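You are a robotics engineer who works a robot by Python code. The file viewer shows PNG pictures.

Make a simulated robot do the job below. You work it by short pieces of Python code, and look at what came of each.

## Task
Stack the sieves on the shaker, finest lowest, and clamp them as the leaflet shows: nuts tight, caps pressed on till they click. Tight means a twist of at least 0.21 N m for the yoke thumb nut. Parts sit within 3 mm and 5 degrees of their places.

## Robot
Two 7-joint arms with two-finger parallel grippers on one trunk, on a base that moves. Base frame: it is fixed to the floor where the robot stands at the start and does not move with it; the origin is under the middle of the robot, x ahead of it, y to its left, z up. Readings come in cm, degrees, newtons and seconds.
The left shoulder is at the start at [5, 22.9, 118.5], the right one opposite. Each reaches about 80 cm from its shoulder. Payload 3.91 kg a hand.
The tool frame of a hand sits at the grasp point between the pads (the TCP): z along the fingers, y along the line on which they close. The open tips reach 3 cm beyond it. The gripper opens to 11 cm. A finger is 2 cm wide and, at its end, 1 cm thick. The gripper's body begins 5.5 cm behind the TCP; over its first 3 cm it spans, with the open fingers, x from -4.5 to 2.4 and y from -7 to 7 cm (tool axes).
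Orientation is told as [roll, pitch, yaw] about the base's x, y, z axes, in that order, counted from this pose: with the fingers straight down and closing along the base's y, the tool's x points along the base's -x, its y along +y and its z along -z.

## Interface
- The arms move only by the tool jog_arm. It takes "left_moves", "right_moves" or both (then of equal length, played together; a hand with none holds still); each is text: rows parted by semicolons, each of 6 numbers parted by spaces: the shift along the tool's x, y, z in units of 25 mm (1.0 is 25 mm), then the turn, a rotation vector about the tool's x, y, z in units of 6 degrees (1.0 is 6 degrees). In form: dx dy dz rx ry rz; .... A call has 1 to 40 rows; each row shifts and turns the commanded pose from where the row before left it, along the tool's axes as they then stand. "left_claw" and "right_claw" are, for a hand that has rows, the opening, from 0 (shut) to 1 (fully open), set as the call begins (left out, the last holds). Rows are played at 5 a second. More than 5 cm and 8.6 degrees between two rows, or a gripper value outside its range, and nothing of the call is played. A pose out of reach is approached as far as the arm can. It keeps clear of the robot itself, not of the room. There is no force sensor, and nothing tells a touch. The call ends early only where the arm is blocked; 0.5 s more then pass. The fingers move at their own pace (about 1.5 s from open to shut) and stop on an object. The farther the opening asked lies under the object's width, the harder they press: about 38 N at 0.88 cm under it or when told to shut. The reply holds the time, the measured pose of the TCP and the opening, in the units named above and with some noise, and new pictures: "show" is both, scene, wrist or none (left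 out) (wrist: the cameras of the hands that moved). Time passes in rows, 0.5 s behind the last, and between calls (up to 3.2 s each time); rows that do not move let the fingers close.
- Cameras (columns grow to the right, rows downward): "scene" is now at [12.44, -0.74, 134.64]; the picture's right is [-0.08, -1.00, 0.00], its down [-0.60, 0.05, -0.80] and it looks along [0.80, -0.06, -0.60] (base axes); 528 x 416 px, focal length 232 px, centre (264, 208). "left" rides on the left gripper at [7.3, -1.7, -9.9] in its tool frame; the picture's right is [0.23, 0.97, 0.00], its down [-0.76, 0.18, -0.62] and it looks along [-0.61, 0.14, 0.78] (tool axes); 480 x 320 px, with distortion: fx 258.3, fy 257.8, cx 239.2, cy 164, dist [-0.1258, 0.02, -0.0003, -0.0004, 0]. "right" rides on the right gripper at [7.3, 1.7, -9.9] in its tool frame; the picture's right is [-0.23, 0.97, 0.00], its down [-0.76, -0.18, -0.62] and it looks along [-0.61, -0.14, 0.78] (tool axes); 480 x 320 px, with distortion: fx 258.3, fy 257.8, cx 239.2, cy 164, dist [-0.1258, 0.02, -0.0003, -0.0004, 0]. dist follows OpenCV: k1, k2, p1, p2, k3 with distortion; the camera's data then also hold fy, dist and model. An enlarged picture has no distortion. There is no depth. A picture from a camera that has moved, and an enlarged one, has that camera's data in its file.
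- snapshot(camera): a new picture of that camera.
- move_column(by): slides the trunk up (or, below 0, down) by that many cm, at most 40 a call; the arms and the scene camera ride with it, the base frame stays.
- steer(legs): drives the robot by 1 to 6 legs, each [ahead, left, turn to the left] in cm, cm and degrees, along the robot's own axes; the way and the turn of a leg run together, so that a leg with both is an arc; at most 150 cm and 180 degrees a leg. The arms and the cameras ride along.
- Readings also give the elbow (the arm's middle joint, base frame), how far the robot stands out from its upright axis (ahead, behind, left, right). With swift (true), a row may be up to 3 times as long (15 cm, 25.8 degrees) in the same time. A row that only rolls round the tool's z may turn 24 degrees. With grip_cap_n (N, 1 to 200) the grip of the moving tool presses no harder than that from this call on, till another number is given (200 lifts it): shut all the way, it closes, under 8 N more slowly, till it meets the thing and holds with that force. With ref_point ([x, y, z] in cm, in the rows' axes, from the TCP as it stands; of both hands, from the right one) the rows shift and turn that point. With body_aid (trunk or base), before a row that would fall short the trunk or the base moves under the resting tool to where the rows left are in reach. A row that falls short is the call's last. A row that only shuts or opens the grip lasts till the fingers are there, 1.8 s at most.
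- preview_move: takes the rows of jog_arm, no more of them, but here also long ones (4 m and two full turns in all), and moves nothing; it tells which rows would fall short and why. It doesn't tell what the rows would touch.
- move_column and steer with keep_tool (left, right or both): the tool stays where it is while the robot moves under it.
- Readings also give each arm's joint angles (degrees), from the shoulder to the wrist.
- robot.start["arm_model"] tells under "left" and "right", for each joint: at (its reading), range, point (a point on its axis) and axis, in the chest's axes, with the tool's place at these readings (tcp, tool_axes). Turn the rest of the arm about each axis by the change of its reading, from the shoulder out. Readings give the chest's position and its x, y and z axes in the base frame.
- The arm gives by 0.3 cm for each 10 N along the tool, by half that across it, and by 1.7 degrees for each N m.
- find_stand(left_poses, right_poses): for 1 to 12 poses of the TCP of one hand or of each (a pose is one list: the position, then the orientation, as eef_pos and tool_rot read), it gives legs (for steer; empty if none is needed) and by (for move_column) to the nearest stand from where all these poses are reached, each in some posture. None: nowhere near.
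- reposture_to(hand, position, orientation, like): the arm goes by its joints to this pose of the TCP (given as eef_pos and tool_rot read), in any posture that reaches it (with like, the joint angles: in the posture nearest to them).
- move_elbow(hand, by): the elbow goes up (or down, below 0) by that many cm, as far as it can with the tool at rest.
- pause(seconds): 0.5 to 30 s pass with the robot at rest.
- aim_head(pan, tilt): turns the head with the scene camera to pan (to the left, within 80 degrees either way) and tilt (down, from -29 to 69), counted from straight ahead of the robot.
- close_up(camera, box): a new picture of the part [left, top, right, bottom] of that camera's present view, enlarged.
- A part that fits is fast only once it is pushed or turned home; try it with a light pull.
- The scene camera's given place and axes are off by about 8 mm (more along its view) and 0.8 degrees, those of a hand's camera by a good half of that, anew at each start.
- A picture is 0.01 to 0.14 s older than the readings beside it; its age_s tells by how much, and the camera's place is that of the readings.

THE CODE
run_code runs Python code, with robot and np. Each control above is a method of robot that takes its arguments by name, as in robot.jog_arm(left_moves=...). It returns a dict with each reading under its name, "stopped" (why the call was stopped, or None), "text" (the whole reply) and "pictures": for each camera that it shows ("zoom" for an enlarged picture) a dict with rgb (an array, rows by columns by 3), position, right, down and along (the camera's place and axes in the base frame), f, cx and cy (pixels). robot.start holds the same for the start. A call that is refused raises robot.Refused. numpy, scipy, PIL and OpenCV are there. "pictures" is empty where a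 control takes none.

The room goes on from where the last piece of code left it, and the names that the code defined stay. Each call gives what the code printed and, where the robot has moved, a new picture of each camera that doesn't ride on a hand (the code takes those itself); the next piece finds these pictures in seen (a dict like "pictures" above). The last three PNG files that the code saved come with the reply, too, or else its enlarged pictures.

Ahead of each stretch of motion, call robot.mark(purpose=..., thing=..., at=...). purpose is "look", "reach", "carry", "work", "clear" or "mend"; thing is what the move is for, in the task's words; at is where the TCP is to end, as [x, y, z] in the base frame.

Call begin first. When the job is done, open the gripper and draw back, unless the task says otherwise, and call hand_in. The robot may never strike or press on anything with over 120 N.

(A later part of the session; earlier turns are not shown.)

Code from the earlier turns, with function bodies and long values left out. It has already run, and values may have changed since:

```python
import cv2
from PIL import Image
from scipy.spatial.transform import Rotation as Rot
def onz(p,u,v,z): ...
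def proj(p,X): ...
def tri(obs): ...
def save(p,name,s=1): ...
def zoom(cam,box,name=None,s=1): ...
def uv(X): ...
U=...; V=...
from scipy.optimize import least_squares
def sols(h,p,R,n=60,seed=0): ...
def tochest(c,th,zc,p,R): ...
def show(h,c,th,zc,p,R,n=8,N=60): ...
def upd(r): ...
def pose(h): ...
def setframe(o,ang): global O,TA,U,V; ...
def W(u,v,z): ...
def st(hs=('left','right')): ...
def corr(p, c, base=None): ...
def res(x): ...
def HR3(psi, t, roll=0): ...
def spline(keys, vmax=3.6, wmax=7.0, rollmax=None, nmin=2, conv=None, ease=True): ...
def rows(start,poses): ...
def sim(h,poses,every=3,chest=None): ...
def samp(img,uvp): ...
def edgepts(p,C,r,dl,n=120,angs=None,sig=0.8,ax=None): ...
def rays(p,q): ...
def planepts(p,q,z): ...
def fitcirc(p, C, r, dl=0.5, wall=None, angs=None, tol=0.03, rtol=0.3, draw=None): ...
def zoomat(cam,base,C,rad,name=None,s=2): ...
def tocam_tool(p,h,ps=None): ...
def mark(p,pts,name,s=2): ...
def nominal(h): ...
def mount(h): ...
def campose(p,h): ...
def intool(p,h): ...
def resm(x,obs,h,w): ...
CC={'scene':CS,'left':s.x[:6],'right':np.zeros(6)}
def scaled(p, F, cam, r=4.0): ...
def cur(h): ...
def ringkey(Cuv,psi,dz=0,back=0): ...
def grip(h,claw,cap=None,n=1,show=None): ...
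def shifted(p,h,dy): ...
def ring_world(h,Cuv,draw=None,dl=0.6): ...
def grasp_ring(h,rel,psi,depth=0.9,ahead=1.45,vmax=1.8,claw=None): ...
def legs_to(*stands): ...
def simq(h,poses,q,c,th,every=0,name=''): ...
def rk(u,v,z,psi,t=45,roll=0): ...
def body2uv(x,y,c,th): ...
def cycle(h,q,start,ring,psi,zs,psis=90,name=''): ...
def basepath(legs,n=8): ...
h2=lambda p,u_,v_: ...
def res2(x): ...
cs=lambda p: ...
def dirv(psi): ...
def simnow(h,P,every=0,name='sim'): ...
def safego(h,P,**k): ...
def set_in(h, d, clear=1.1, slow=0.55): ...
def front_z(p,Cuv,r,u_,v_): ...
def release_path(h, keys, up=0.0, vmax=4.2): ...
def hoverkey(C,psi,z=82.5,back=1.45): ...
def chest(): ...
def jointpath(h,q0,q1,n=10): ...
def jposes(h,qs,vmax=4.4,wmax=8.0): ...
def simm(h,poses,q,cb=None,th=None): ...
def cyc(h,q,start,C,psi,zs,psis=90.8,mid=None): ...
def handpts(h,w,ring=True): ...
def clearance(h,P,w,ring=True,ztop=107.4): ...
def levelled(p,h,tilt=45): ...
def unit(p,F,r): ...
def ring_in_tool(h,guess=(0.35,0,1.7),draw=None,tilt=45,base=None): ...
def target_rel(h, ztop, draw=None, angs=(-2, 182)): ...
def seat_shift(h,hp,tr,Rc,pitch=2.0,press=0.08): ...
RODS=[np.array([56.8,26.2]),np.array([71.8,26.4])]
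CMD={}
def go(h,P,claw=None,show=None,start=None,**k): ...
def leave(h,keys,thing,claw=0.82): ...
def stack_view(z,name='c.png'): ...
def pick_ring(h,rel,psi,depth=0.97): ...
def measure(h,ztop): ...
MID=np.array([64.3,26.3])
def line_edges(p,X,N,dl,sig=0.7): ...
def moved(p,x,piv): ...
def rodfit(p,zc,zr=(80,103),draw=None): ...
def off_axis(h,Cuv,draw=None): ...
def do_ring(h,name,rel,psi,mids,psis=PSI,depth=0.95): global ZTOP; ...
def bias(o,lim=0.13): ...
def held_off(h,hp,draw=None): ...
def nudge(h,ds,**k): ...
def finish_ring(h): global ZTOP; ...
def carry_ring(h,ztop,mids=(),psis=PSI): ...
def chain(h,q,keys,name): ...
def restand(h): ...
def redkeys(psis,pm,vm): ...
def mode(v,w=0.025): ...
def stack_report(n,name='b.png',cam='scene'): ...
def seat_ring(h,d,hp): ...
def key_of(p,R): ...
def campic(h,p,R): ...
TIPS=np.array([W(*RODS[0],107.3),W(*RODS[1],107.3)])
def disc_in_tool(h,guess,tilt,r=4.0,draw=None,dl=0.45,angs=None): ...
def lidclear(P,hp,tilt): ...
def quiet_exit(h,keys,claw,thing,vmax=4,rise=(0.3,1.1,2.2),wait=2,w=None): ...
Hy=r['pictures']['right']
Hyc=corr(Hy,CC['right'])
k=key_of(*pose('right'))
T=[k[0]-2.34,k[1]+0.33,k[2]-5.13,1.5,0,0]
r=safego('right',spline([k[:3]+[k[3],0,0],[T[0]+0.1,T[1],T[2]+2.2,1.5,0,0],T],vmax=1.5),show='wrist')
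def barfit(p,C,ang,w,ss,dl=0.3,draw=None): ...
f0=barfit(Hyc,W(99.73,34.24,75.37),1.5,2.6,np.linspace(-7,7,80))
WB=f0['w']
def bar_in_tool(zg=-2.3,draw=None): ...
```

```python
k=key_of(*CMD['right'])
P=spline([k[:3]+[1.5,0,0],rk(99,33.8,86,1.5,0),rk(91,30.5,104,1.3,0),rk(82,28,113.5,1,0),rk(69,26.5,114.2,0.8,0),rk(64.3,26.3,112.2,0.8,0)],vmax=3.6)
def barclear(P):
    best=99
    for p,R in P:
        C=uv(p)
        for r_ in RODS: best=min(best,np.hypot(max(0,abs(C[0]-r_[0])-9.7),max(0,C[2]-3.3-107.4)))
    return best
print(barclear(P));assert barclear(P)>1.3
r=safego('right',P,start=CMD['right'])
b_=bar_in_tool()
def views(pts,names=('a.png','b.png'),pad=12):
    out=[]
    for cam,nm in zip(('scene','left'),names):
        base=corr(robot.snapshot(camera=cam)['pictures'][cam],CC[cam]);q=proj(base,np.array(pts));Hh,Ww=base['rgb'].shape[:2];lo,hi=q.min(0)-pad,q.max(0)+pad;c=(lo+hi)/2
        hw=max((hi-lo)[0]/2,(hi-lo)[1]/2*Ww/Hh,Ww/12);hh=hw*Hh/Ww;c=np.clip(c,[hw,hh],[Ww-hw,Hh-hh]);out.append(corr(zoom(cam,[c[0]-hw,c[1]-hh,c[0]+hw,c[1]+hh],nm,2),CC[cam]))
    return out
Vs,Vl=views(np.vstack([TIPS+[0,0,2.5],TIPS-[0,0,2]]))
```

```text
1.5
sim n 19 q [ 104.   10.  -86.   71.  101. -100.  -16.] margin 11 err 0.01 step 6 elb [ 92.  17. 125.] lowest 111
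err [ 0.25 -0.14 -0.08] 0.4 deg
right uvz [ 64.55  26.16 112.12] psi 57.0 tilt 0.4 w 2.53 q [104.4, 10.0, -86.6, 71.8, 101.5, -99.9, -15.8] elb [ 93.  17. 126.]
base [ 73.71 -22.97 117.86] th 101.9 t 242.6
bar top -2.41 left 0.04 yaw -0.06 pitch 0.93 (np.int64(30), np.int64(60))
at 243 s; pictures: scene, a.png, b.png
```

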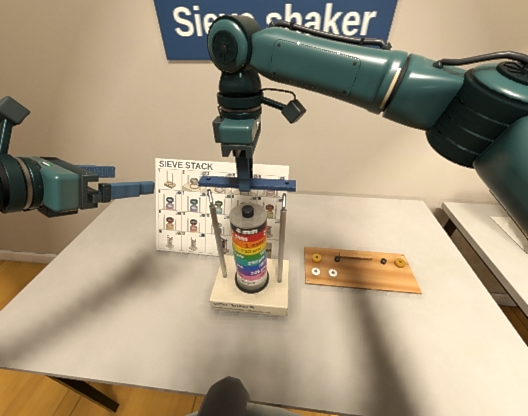

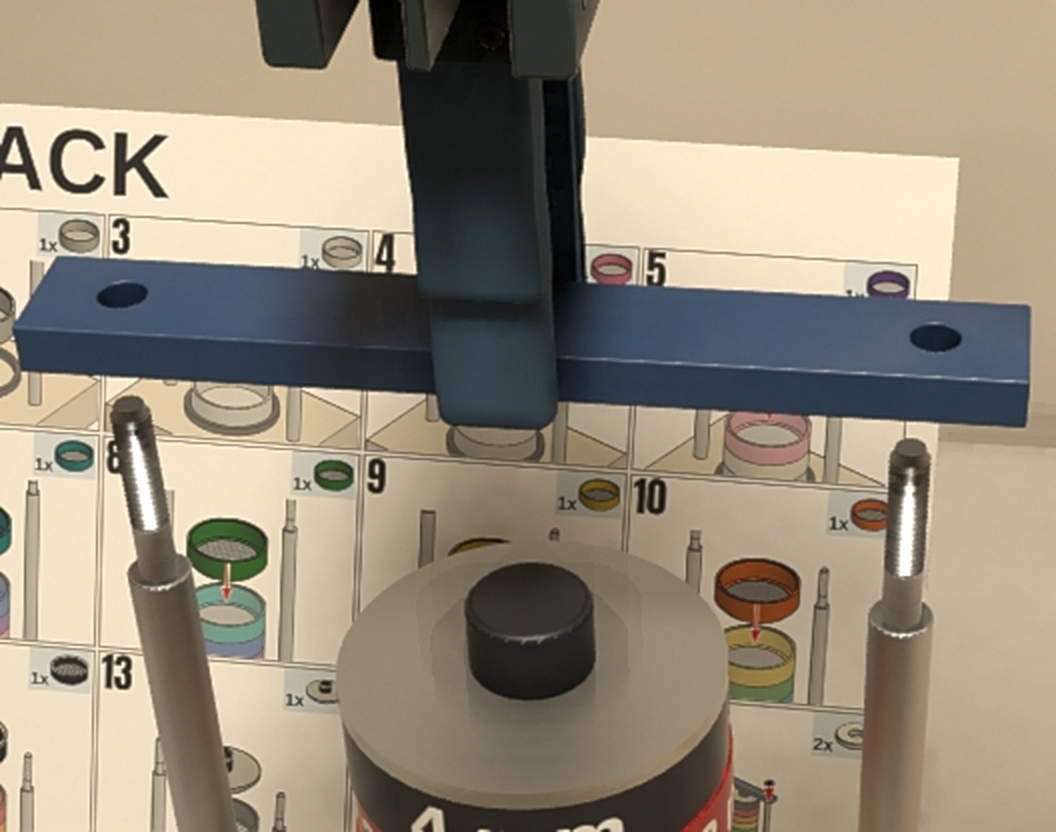

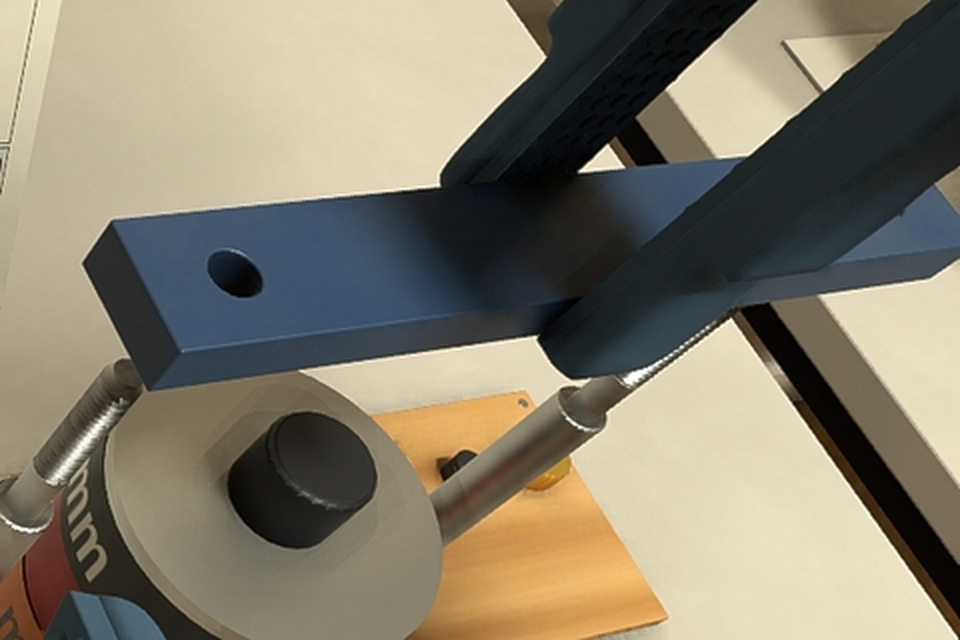

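```python
import inspect
print(TIPS, [uv(t) for t in TIPS])
```

```text
[[115.13 -39.21 107.3 ]
 [129.93 -41.65 107.3 ]] [array([ 56.8,  26.2, 107.3]), array([ 71.8,  26.4, 107.3])]
at 243 s; pictures: none, as the robot has not moved
```

```python
np.set_printoptions(precision=2,suppress=True)
Lh,e=tri([h2(Vs,122,294),h2(Vl,235,273)]);print('left hole',uv(Lh),e)
Lt,e=tri([h2(Vs,129,404),h2(Vl,127,373)]);print('left tip',uv(Lt),e)
zt=uv(Lh)[2]
print('right hole at z',uv(onz(*h2(Vs,936,337),zt)),'left',uv(onz(*h2(Vs,122,294),zt)))
print('tips at 107.3',uv(onz(*h2(Vs,129,404),107.3)),uv(onz(*h2(Vs,909,447),107.3)))
print('shoulders',uv(onz(*h2(Vs,160,570),103.3)),uv(onz(*h2(Vs,900,616),103.3)))
print('scene cam',uv(Vs['position']),'left cam',uv(Vl['position']))
Vs,Vl=views([W(55,26.2,103),W(73.6,26.4,103),W(55,26.2,110),W(73.6,26.4,110)])
pr=robot.snapshot(camera='right')['pictures']['right'];save(pr,'c.png',2)
```

```text
left hole [ 56.9   26.04 110.12] [0.14866282726403418, 0.14866282726405664]
left tip [ 56.59  26.22 107.54] [0.163439135795476, 0.16343913579549196]
right hole at z [ 71.86  25.95 110.12] left [ 56.93  25.77 110.12]
tips at 107.3 [ 56.46  26.29 107.3 ] [ 71.49  26.51 107.3 ]
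shoulders [ 56.51  26.2  103.3 ] [ 71.52  26.4  103.3 ]
scene cam [ 72.06 -10.76 133.38] left cam [ 40.17  14.64 124.88]
at 243 s; pictures: a.png, b.png, c.png
```

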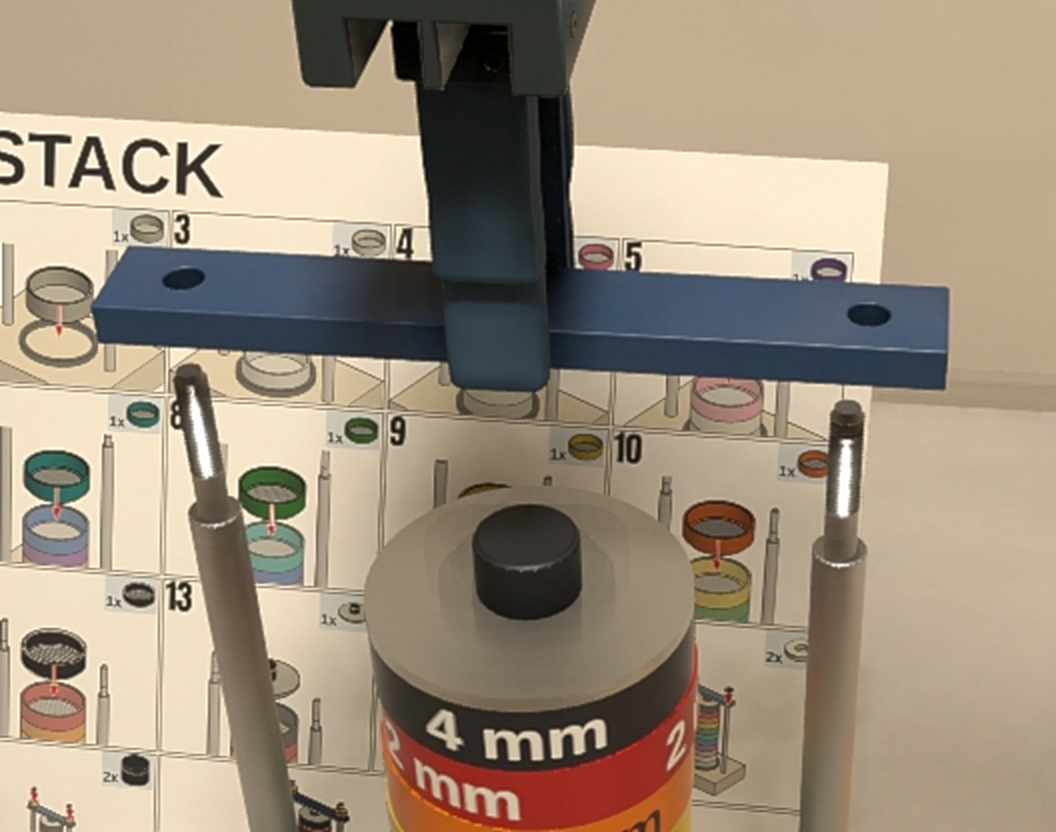

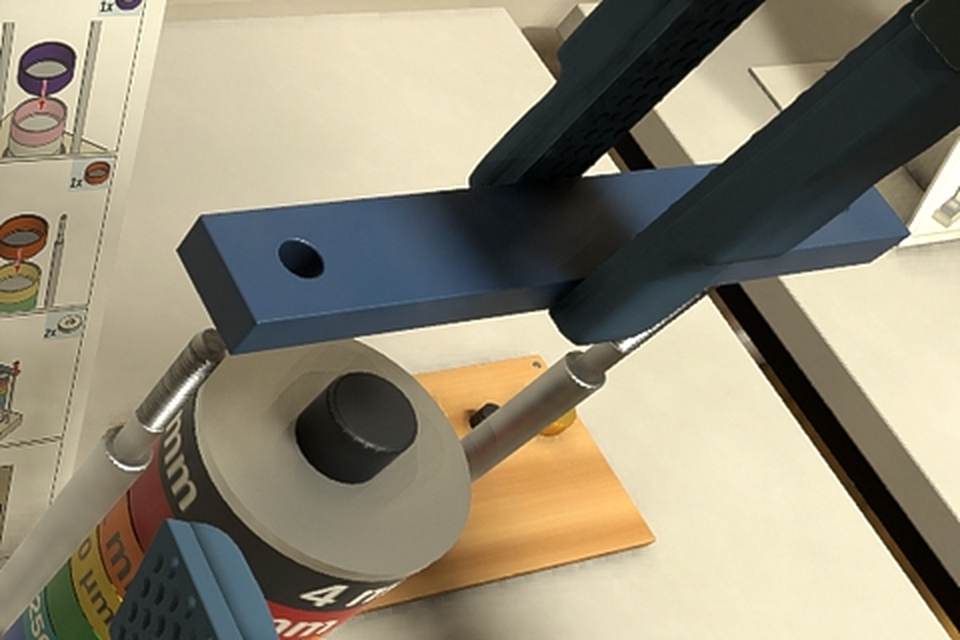

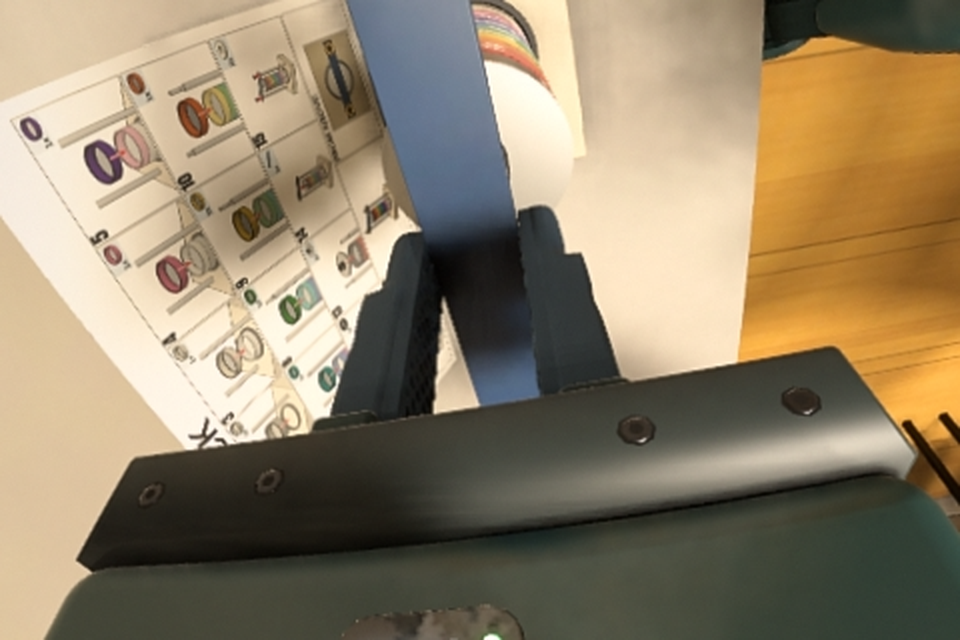

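```python
def barbundle(obsS,obsL,Vs,Vl,verbose=True):
    # params: bar u,v,z(top),yaw,pitch,roll, L/2,W/2,T, tipz, shz, camS(5), camL(5)
    def pts(x):
        Rb=Rot.from_euler('xyz',[x[5],x[4],x[3]],degrees=True).as_matrix();B=np.stack([U,V,[0,0,1.]],1)@Rb;c=W(x[0],x[1],x[2]);L,Wd,T=x[6:9]
        d={'lh':c+B@[-7.5,0,0],'rh':c+B@[7.5,0,0],'lt':W(*RODS[0],x[9]),'rt':W(*RODS[1],x[9]),'ls':W(*RODS[0],x[10]),'rs':W(*RODS[1],x[10])}
        for a,sa in(('l',-1),('r',1)):
            for b,sb in(('f',-1),('b',1)):
                d['T'+b+a]=c+B@[sa*L,sb*Wd,0];d['B'+b+a]=c+B@[sa*L,sb*Wd,-T]
        return d
    piv=W(*MID,106)
    def res(x):
        d=pts(x);out=[]
        for obs,p,k in((obsS,Vs,11),(obsL,Vl,16)):
            pm=moved(p,x[k:k+5],piv)
            for n,(a,b) in obs.items(): out+=list((proj(pm,d[n])-np.array([a/2-.25,b/2-.25]))/1.0)
            out+=list(x[k:k+2]/.4)+list(x[k+2:k+5]/.4)
        out+=[(x[6]-9.2)/.2,(x[7]-1.3)/.03,(x[8]-.9)/.2,(x[9]-107.3)/.3,(x[10]-103.3)/.3,x[5]/1.]
        return np.array(out)
    x0=np.r_[64.3,26.3,110,.75,0,0,9.2,1.3,.9,107.3,103.3,np.zeros(10)];s=least_squares(res,x0);x=s.x;sd=np.sqrt(np.diag(np.linalg.inv(s.jac.T@s.jac)))
    d=pts(x)
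    if verbose:
        print('bar',x[:6],'sd',sd[:6]);print('dims',x[6:11],'cams',x[11:16],x[16:]);print('res',s.fun[:2*len(obsS)],s.fun[2*len(obsS)+5:2*len(obsS)+5+2*len(obsL)])
        print('left hole - rod',uv(d['lh'])[:2]-RODS[0],'right',uv(d['rh'])[:2]-RODS[1])
    return x
obsS=dict(lh=(183,277),rh=(868,314),lt=(189,371),rt=(847,408),ls=(216,511),rs=(839,548),Tbl=(130,246),Tfl=(93,307),Tbr=(948,288),Tfr=(948,352),Bfl=(98,341),Bfr=(946,388))
obsL=dict(lh=(301,258),lt=(209,343),ls=(128,445),rs=(586,368),Tbl=(202,215),Tfl=(257,321),Tfr=(910,233),Bbl=(177,250),Bfl=(230,354))
xb=barbundle(obsS,obsL,Vs,Vl)
```

```text
bar [ 64.66  26.1  109.98   0.65   0.07   0.06] sd [0.03 0.05 0.05 0.24 0.2  0.63]
dims [  9.17   1.27   0.93 107.35 103.39] cams [0.28 0.05 0.18 0.12 0.05] [-0.12 -0.33 -0.04  0.45  0.13]
res [ 0.7   0.77  0.63  0.27  0.31  0.92  0.07  0.31 -0.53 -0.75  0.07 -0.41 -0.61 -0.4  -0.69 -0.77  0.07 -0.42  0.05 -0.15  0.69  0.31 -0.7   0.29] [-0.19  0.36  0.86 -0.83 -0.47  0.77 -0.46  0.19 -0.79 -0.02  0.32  0.29  0.1   0.04 -0.07 -0.3   0.53 -0.28]
left hole - rod [ 0.36 -0.19] right [ 0.36 -0.22]
at 243 s; pictures: none, as the robot has not moved
```

```python
robot.mark(purpose='carry',thing='yoke',at=list(W(63.95,26.5,106.6)))
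nudge('right',[(-.2,.12,-.5),(-.36,.2,-1.0),(-.36,.2,-1.3)])
Vs,Vl=views([W(55,26.2,103),W(73.6,26.4,103),W(55,26.2,109),W(73.6,26.4,109)])
def drawbar(x,Vs_,Vl_):
    pass
```

```text
err [ 0.2  -0.18 -0.04] 0.4 deg
right uvz [ 64.14  26.32 110.86] psi 57.0 tilt 0.4 w 2.53 q [103.1, 9.6, -87.1, 71.5, 100.5, -98.8, -15.8] elb [ 92.  17. 125.]
base [ 73.71 -22.97 117.86] th 101.9 t 243.6
at 244 s; pictures: scene, a.png, b.png
```

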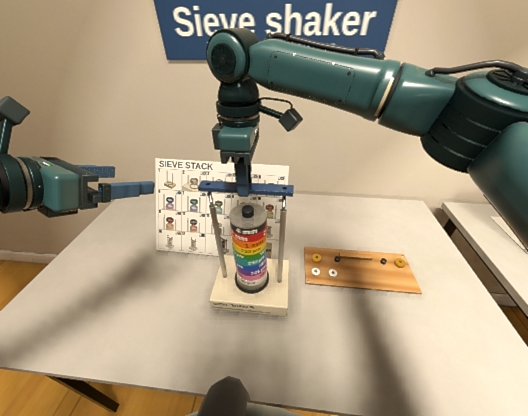

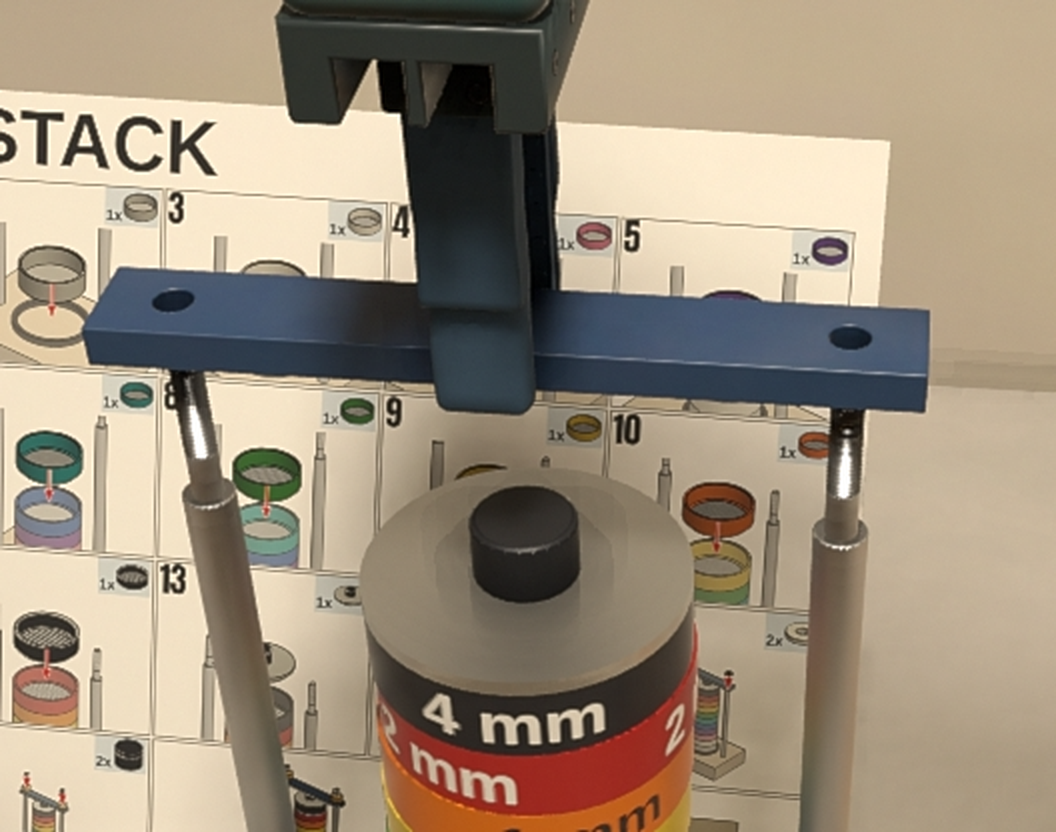

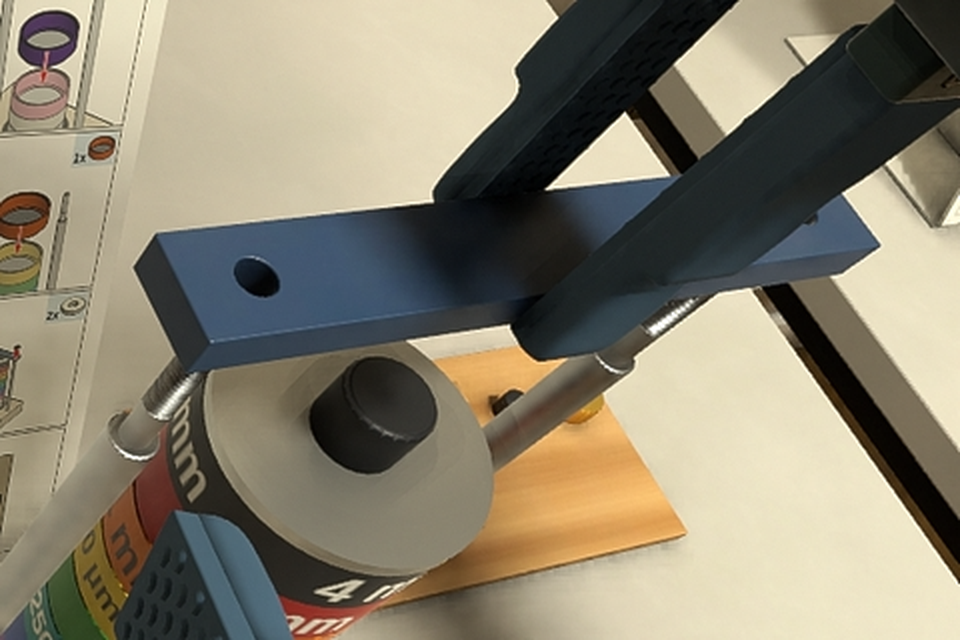

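```python
obsS=dict(lh=(173,299),rh=(850,337),ls=(209,492),rs=(839,532),Tbl=(119,268),Tfl=(84,328),Tbr=(929,311),Tfr=(927,374),Bfl=(89,363),Bfr=(926,411))
obsL=dict(lh=(256,276),ls=(132,435),rs=(616,357),Tbl=(159,234),Tfl=(211,340),Tfr=(880,243),Bbl=(134,267),Bfl=(187,373),Bfr=(841,272))
xb=barbundle(obsS,obsL,Vs,Vl)
```

```text
bar [ 64.28  26.38 108.73   0.94  -0.02  -0.33] sd [0.04 0.05 0.06 0.24 0.22 0.64]
dims [  9.15   1.27   0.94 107.3  103.4 ] cams [ 0.28  0.13  0.07 -0.05  0.16] [-0.1  -0.26  0.02  0.35  0.38]
res [ 0.25  0.72  0.58  0.06 -0.49 -0.18  0.41  0.11 -0.04 -0.6  -0.8  -0.21 -0.22 -0.73  0.48  0.24  0.55  0.24 -0.66  0.01] [ 0.2   0.33  0.71  0.36 -0.75 -0.39 -1.22 -0.23  0.51  0.18  0.05  0.39  0.29  0.22  0.12 -0.63 -0.1  -0.  ]
left hole - rod [-0.02  0.06] right [-0.02  0.1 ]
at 244 s; pictures: none, as the robot has not moved
```

```python
nudge('right',[(0,-.04,-.3),(0,-.04,-.55),(0,-.04,-.8),(0,-.04,-1.1),(0,-.04,-1.4)])
Vs,Vl=views([W(55,26.2,103),W(73.6,26.4,103),W(55,26.2,109),W(73.6,26.4,109)])
```

```text
err [ 0.18 -0.16  0.07] 0.3 deg
right uvz [ 64.12  26.3  109.57] psi 72.3 tilt 0.3 w 2.53 q [102.8, 9.9, -88.9, 72.4, 100.8, -96.8, -15.7] elb [ 92.  17. 124.]
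base [ 73.66 -22.97 117.62] th 101.9 t 244.9
at 245 s; pictures: scene, a.png, b.png
```

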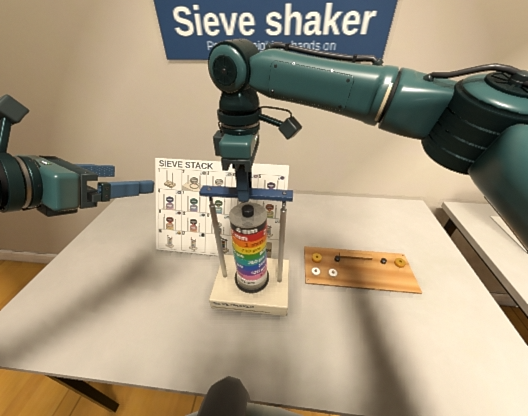

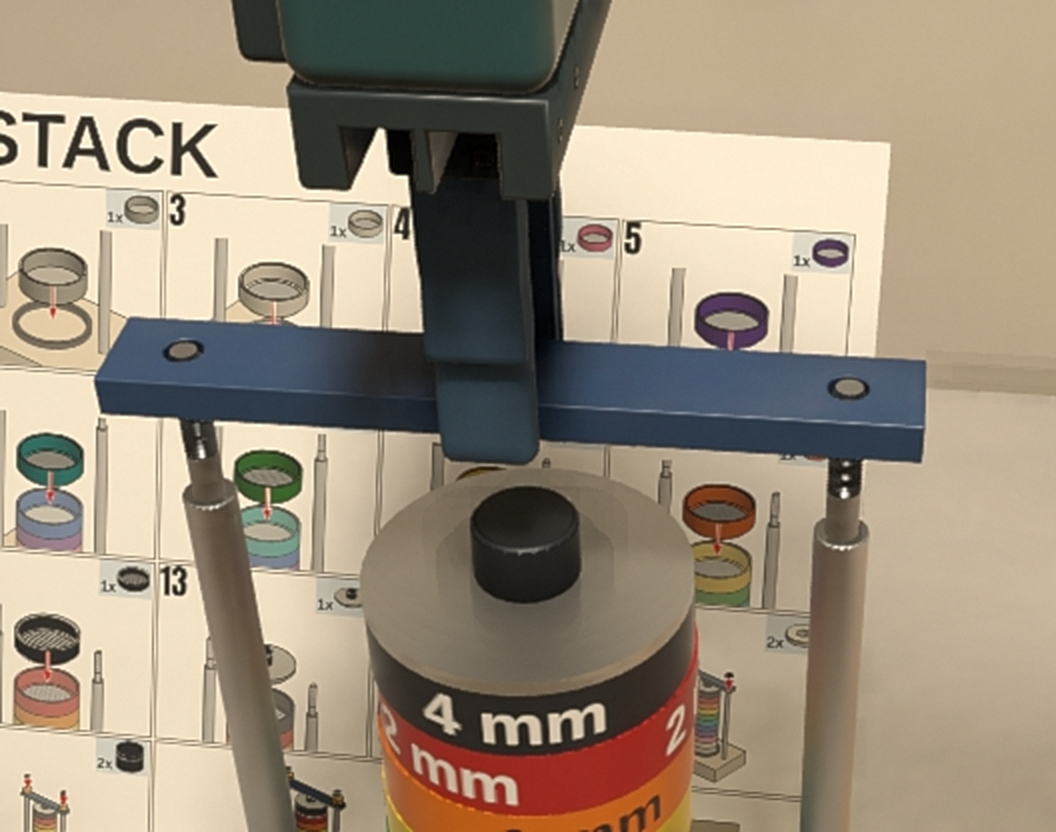

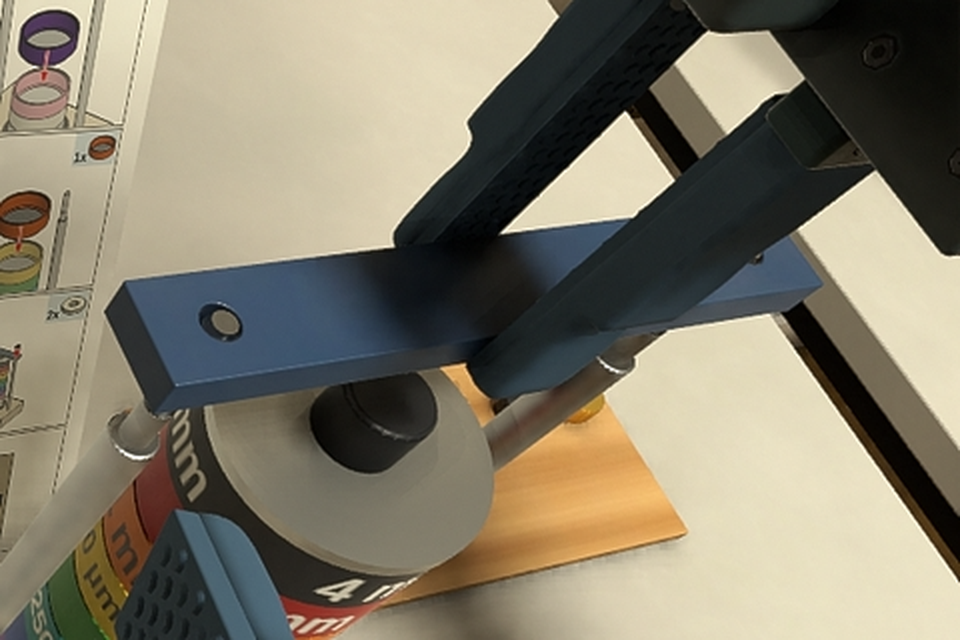

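```python
nudge('right',[(0,0,-.4),(0,0,-1.0),(0,0,-1.6),(0,0,-2.1),(0,0,-2.5),(0,0,-2.75),(0,0,-2.95)])
Vs,Vl=views([W(55,26.2,101),W(73.6,26.4,101),W(55,26.2,108),W(73.6,26.4,108)])
```

```text
err [ 0.12 -0.08 -0.15] 0.4 deg
right uvz [ 64.06  26.38 106.4 ] psi 72.2 tilt 0.3 w 2.53 q [99.9, 10.6, -90.0, 74.5, 98.6, -94.3, -14.8] elb [ 93.  17. 123.]
base [ 73.66 -22.97 117.63] th 101.9 t 246.6
at 247 s; pictures: scene, a.png, b.png
```

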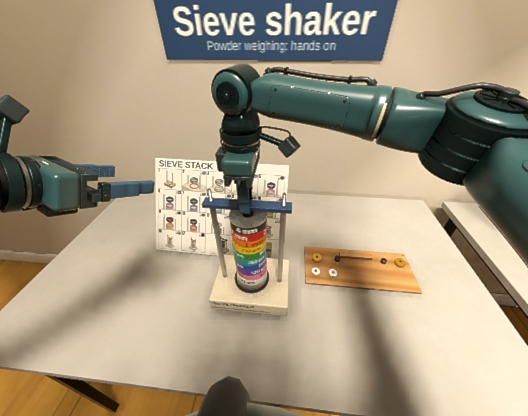

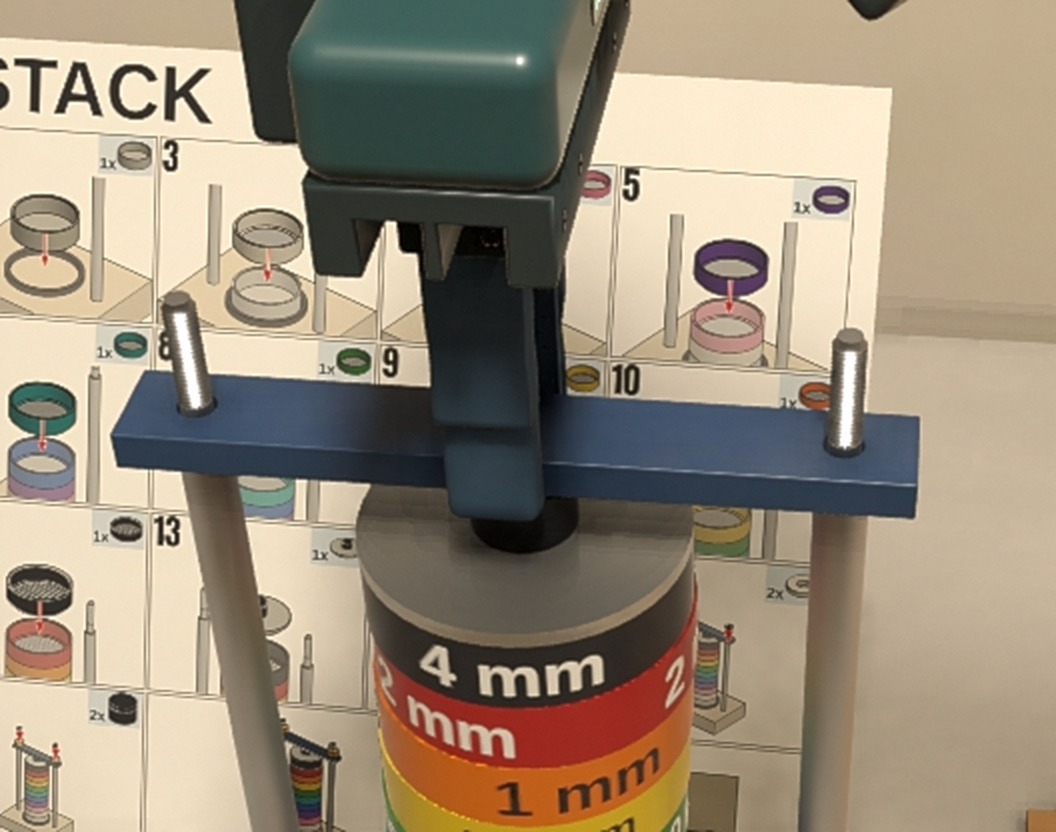

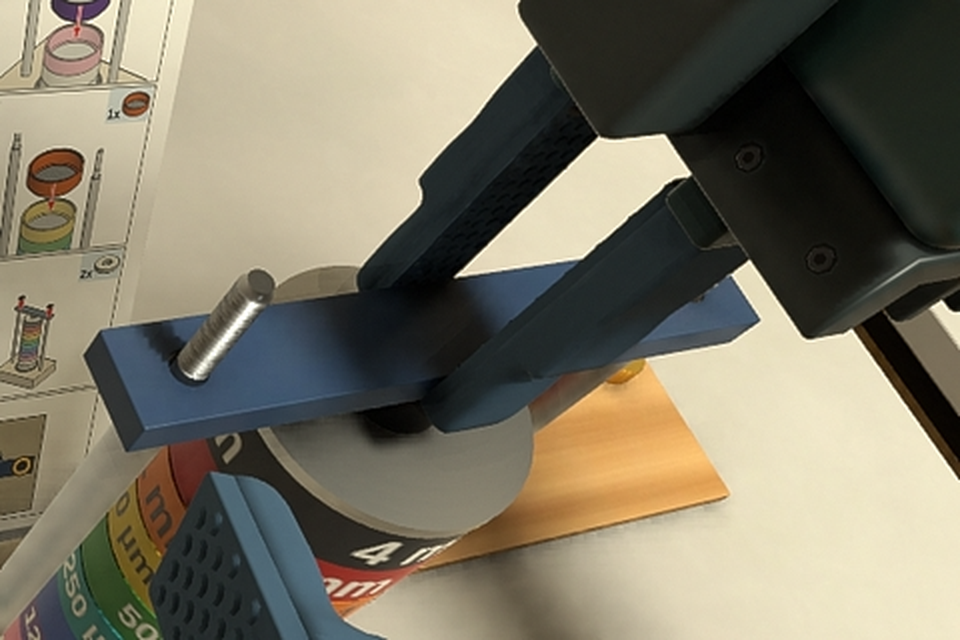

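```python
obsS=dict(lh=(196,406),rh=(844,446),lt=(176,299),rt=(850,336),Tbl=(146,371),Tfl=(112,433),Tbr=(920,418),Tfr=(917,486),Bfl=(117,465),Bfr=(914,517))
obsL=dict(lh=(189,368),lt=(260,284),Tbl=(103,329),Tfl=(143,429),Tfr=(760,321),Bbl=(84,354),Bfl=(125,451),Bfr=(730,342))
xb=barbundle(obsS,obsL,Vs,Vl)
bs=corr(robot.snapshot(camera='scene')['pictures']['scene'],CC['scene'])
Za=corr(zoomat('scene',bs,W(85.5,35.5,75.5),6,'a.png'),CC['scene'])
Zb=corr(zoomat('scene',bs,W(105,39,75.5),6,'b.png'),CC['scene'])
print(uv(CMD['right'][0]))
```

```text
bar [ 64.32  26.33 104.43   0.27  -0.16   0.18] sd [0.03 0.07 0.08 0.32 0.27 0.71]
dims [  9.16   1.27   0.9  107.43 103.3 ] cams [ 0.29  0.15  0.2   0.01 -0.01] [-0.07 -0.26 -0.19  0.2  -0.14]
res [ 0.9  -0.24  0.03  0.05 -0.05  0.16 -0.07  0.29 -0.41 -0.78 -0.55  0.6  -0.39 -0.56  0.04  0.05  0.4   0.08  0.19  0.29] [-0.61 -0.01  0.12 -0.33 -1.32  0.53  0.78 -0.35  0.07  0.23  0.11  0.16  0.79 -0.29  0.04  0.25]
left hole - rod [0.02 0.1 ] right [ 0.02 -0.03]
[ 63.94  26.46 106.55]
at 247 s; pictures: a.png, b.png
```

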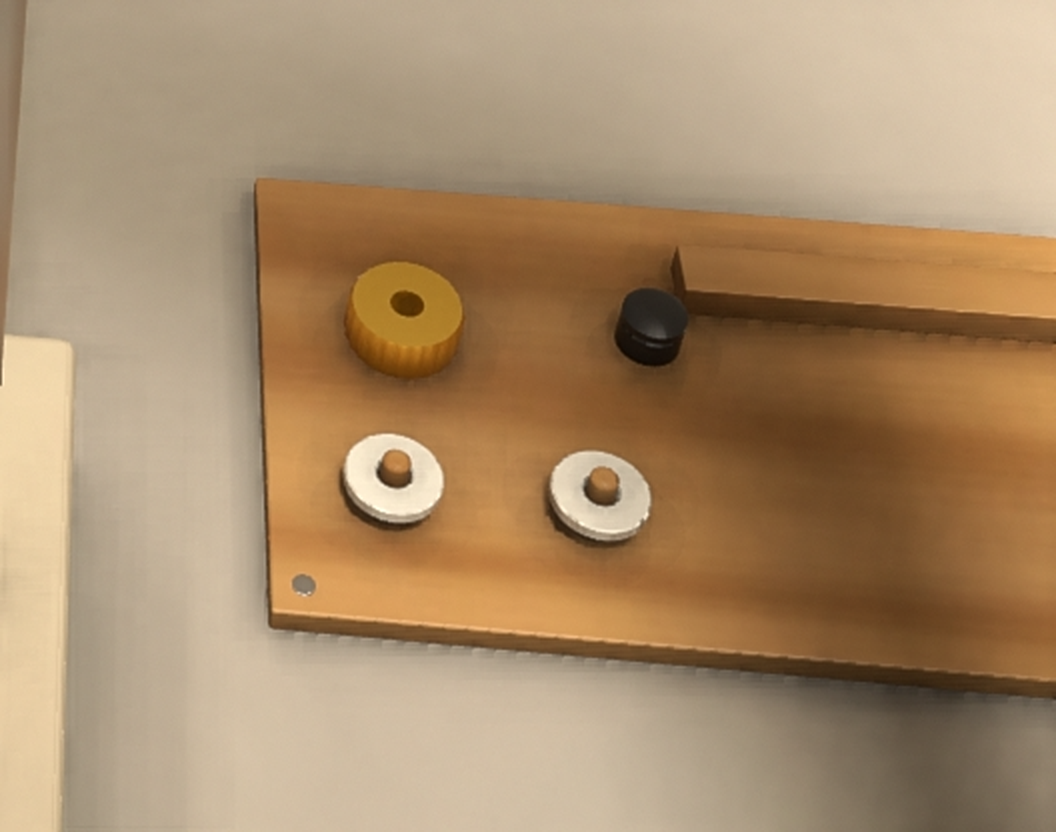

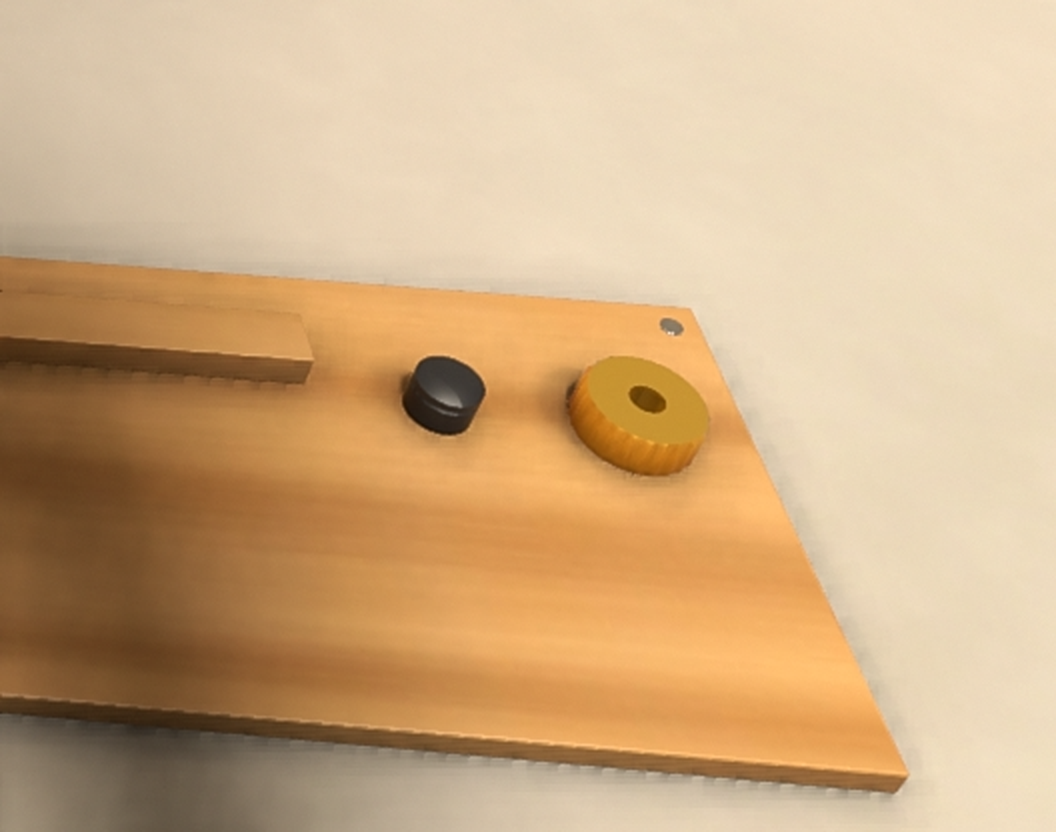

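```python
nudge('right',[(0,0,-.07),(0,0,-.13)])
P=quiet_exit('right',[rk(65.5,26.8,112,0.8,0),rk(74,29.5,113.5,0.8,0),rk(81.6,32.6,108,0.8,0),rk(82.1,33.0,98,0.8,0),rk(82.1,33.0,83.0,0.8,0)],0.38,'yoke',vmax=4)
print(len(P));print(clearance('right',P[5:],4.2,ring=False))
simnow('right',P)
print(robot.preview_move(right_moves=rows(pose('right'),P))['text'][:200])
```

```text
err [ 0.13 -0.08 -0.02] 0.4 deg
right uvz [ 64.07  26.38 106.4 ] psi 72.2 tilt 0.3 w 2.53 q [99.9, 10.6, -90.0, 74.4, 98.6, -94.3, -14.8] elb [ 93.  17. 123.]
base [ 73.67 -22.98 117.63] th 101.9 t 247.0
rod clearance (np.float64(2.2), 3, array([1. , 2.1, 3. ]))
20
(np.float64(2.2), 3, array([1. , 2.1, 3. ]))
sim n 20 q [ 77.  33. -99.  76.  83. -72. -35.] margin 13 err 0.02 step 5 elb [105.  15. 111.] lowest 111
every row is in reach
at 247 s; pictures: scene
```

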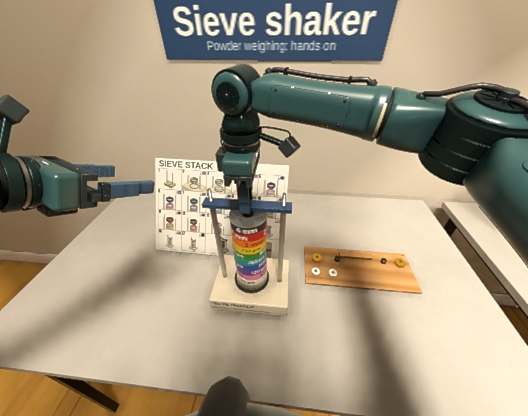

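```python
safego('right',P[:5],claw=0.38,start=CMD['right'])
robot.mark(purpose='reach',thing='washer',at=list(W(82.1,33.0,78.2)))
safego('right',P[5:],start=CMD['right'])
br=corr(robot.snapshot(camera='right')['pictures']['right'],CC['right']);save(br,'a.png',2)
Zr=corr(zoomat('right',br,W(82.1,33,75.5),2.5,'b.png'),CC['right'])
bs=corr(robot.snapshot(camera='scene')['pictures']['scene'],CC['scene'])
Zs=corr(zoomat('scene',bs,W(83.5,34.5,78),5,'c.png'),CC['scene'])
```

```text
sim n 5 q [102.  10. -89.  72. 100. -96. -16.] margin 19 err 0.02 step 1 elb [ 92.  17. 124.] lowest 123
err [ 0.07 -0.12  0.14] 0.4 deg
right uvz [ 64.01  26.34 108.76] psi 72.2 tilt 0.3 w 4.2 q [101.6, 10.1, -88.5, 73.0, 99.7, -96.5, -15.3] elb [ 93.  17. 124.]
base [ 73.67 -22.97 117.62] th 101.9 t 248.8
sim n 15 q [ 77.  33. -98.  76.  83. -72. -35.] margin 12 err 0.02 step 5 elb [105.  15. 111.] lowest 111
err [ 0.09 -0.07 -0.26] 0.3 deg
right uvz [82.19 32.93 82.74] psi 64.1 tilt 0.2 w 4.2 q [77.0, 33.0, -99.0, 75.5, 82.9, -71.8, -34.5] elb [105.  16. 111.]
base [ 73.66 -22.97 117.67] th 101.9 t 252.1
at 252 s; pictures: scene, a.png, b.png, c.png
```

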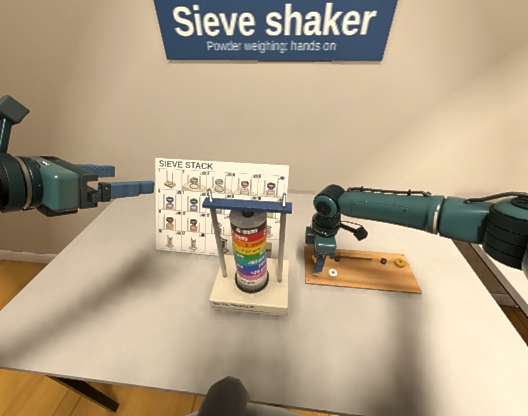

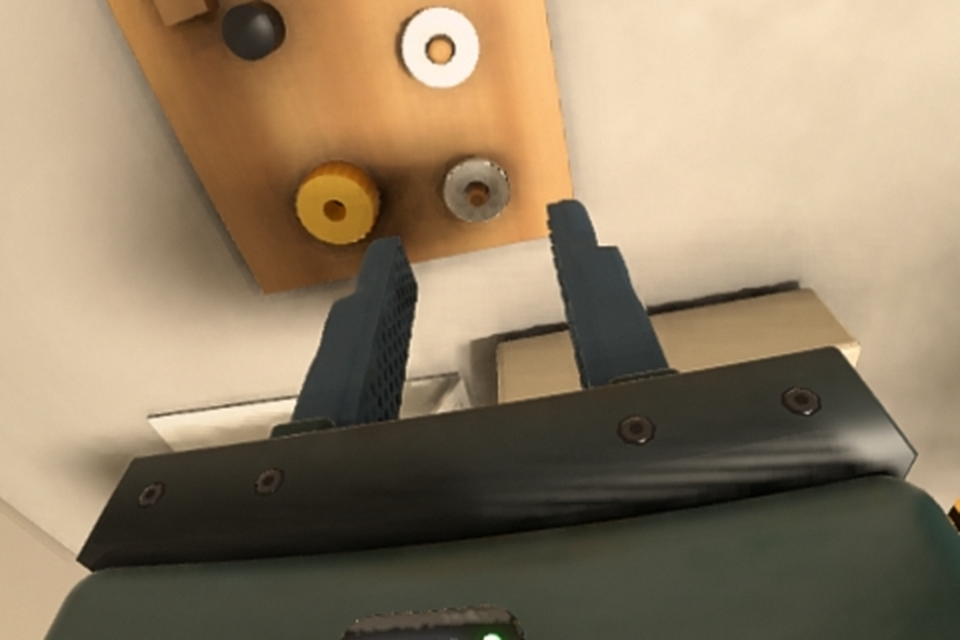

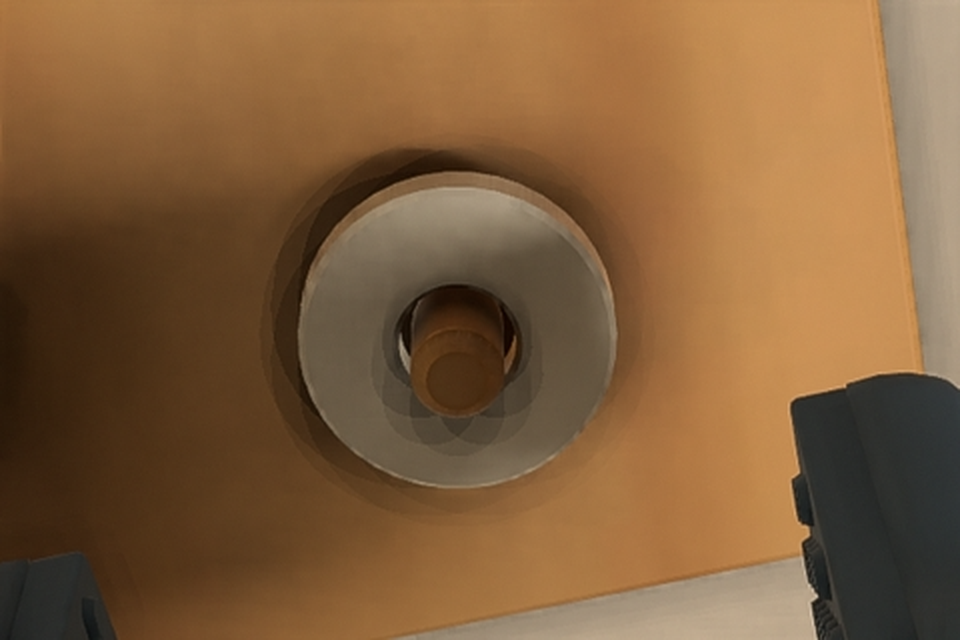

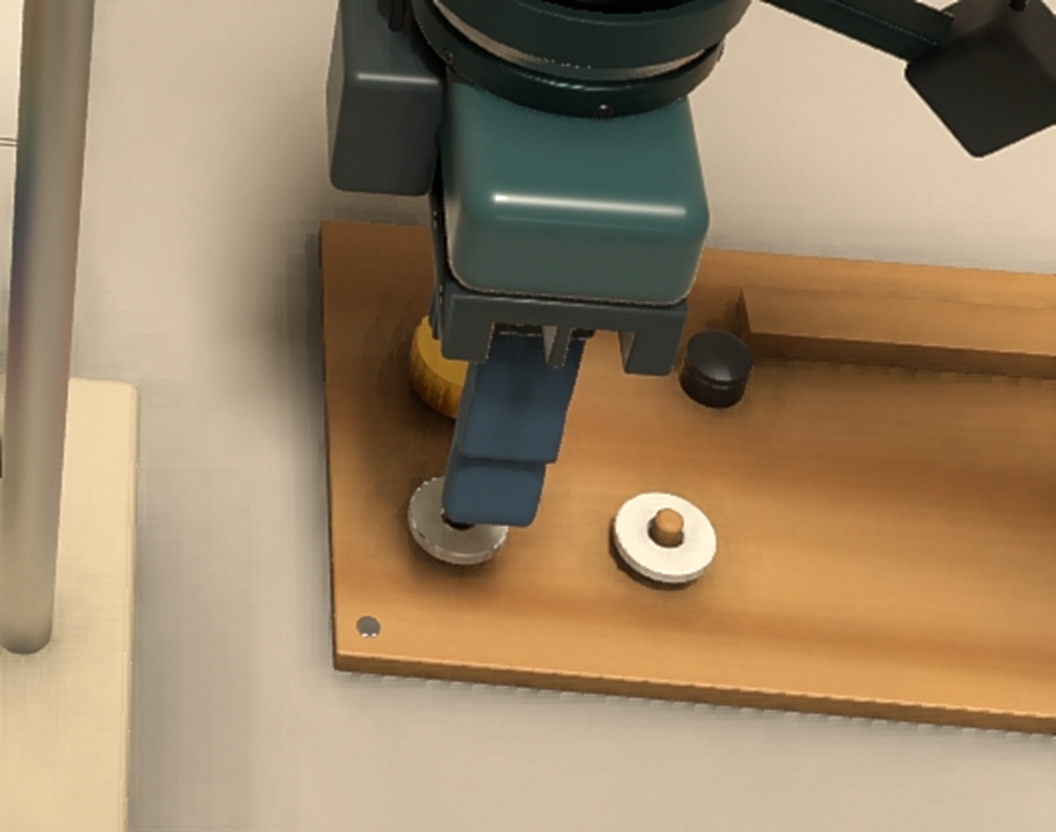

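```python
def small(Z,C,r,dl=0.3,draw=None,angs=None):
    F=fitcirc(Z,C,r,dl,rtol=.12*r,tol=.012,angs=angs);F=fitcirc(Z,F[0],F[1],0.08,rtol=.04*r,tol=.008,draw=draw,angs=angs);return F
C0=onz(*h2(Zr,458,337),75.4);F=small(Zr,C0,1.2,draw='a.png');print('w1',uv(F[0]),F[1],F[2]['n'],F[2]['rms'],'if r=1.2:',uv(unit(Zr,F,1.2)))
Zr2=corr(zoomat('right',br,W(87.1,33,75.5),2.0,'b.png'),CC['right'])
F2=small(Zr2,onz(*h2(br,440,47),75.4),1.2);print('w2',uv(F2[0]),F2[1],F2[2]['n'],'if r=1.2:',uv(unit(Zr2,F2,1.2)))
q2=proj(Zr2,F2[0]);X,e=tri([(Zr2,*q2),h2(Zs,665,534)]);print('w2 tri',uv(X),e)
q1=proj(Zr,F[0]);X,e=tri([(Zr,*q1),h2(Za,394,475)]);print('w1 tri',uv(X),e)
X,e=tri([h2(Zr,458,377),h2(Za,397,461)]);print('peg top',uv(X),e)
X,e=tri([h2(br,265,294),h2(Za,257,179)]);print('tray corner',uv(X),e)
X,e=tri([h2(br,335,209),h2(Za,406,303)]);print('nut1 top',uv(X),e)
X,e=tri([h2(br,252,31),h2(Za,654,313)]);print('cap1 top',uv(X),e)
Zr3=corr(zoomat('right',br,W(82.7,38.2,75.5),2.2,'c.png'),CC['right'])
print(uv(pose('right')[0]),uv(campose(robot.snapshot(camera='right')['pictures']['right'],'right')[0]))
```

```text
w1 [82.13 33.17 75.4 ] 1.196881030440615 109 0.004560260824586623 if r=1.2: [82.11 33.17 75.35]
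w2 [87.12 33.21 75.4 ] 1.1994708282345998 120 if r=1.2: [87.12 33.21 75.39]
w2 tri [87.14 33.2  75.24] [0.04941891909560348, 0.04941891909558106]
w1 tri [82.1  33.15 75.24] [0.05163928781577817, 0.051639287815796506]
peg top [82.1  33.14 75.82] [0.05302800769675103, 0.05302800769677409]
tray corner [79.05 43.68 74.11] [0.04859300859496899, 0.04859300859495597]
nut1 top [82.71 38.45 75.45] [0.005845743773188123, 0.005845743773172165]
cap1 top [89.12 38.75 75.56] [0.01867964003735797, 0.01867964003734897]
[82.19 32.93 82.74] [82.23 33.05 82.64]
at 252 s; pictures: a.png, b.png, c.png
```

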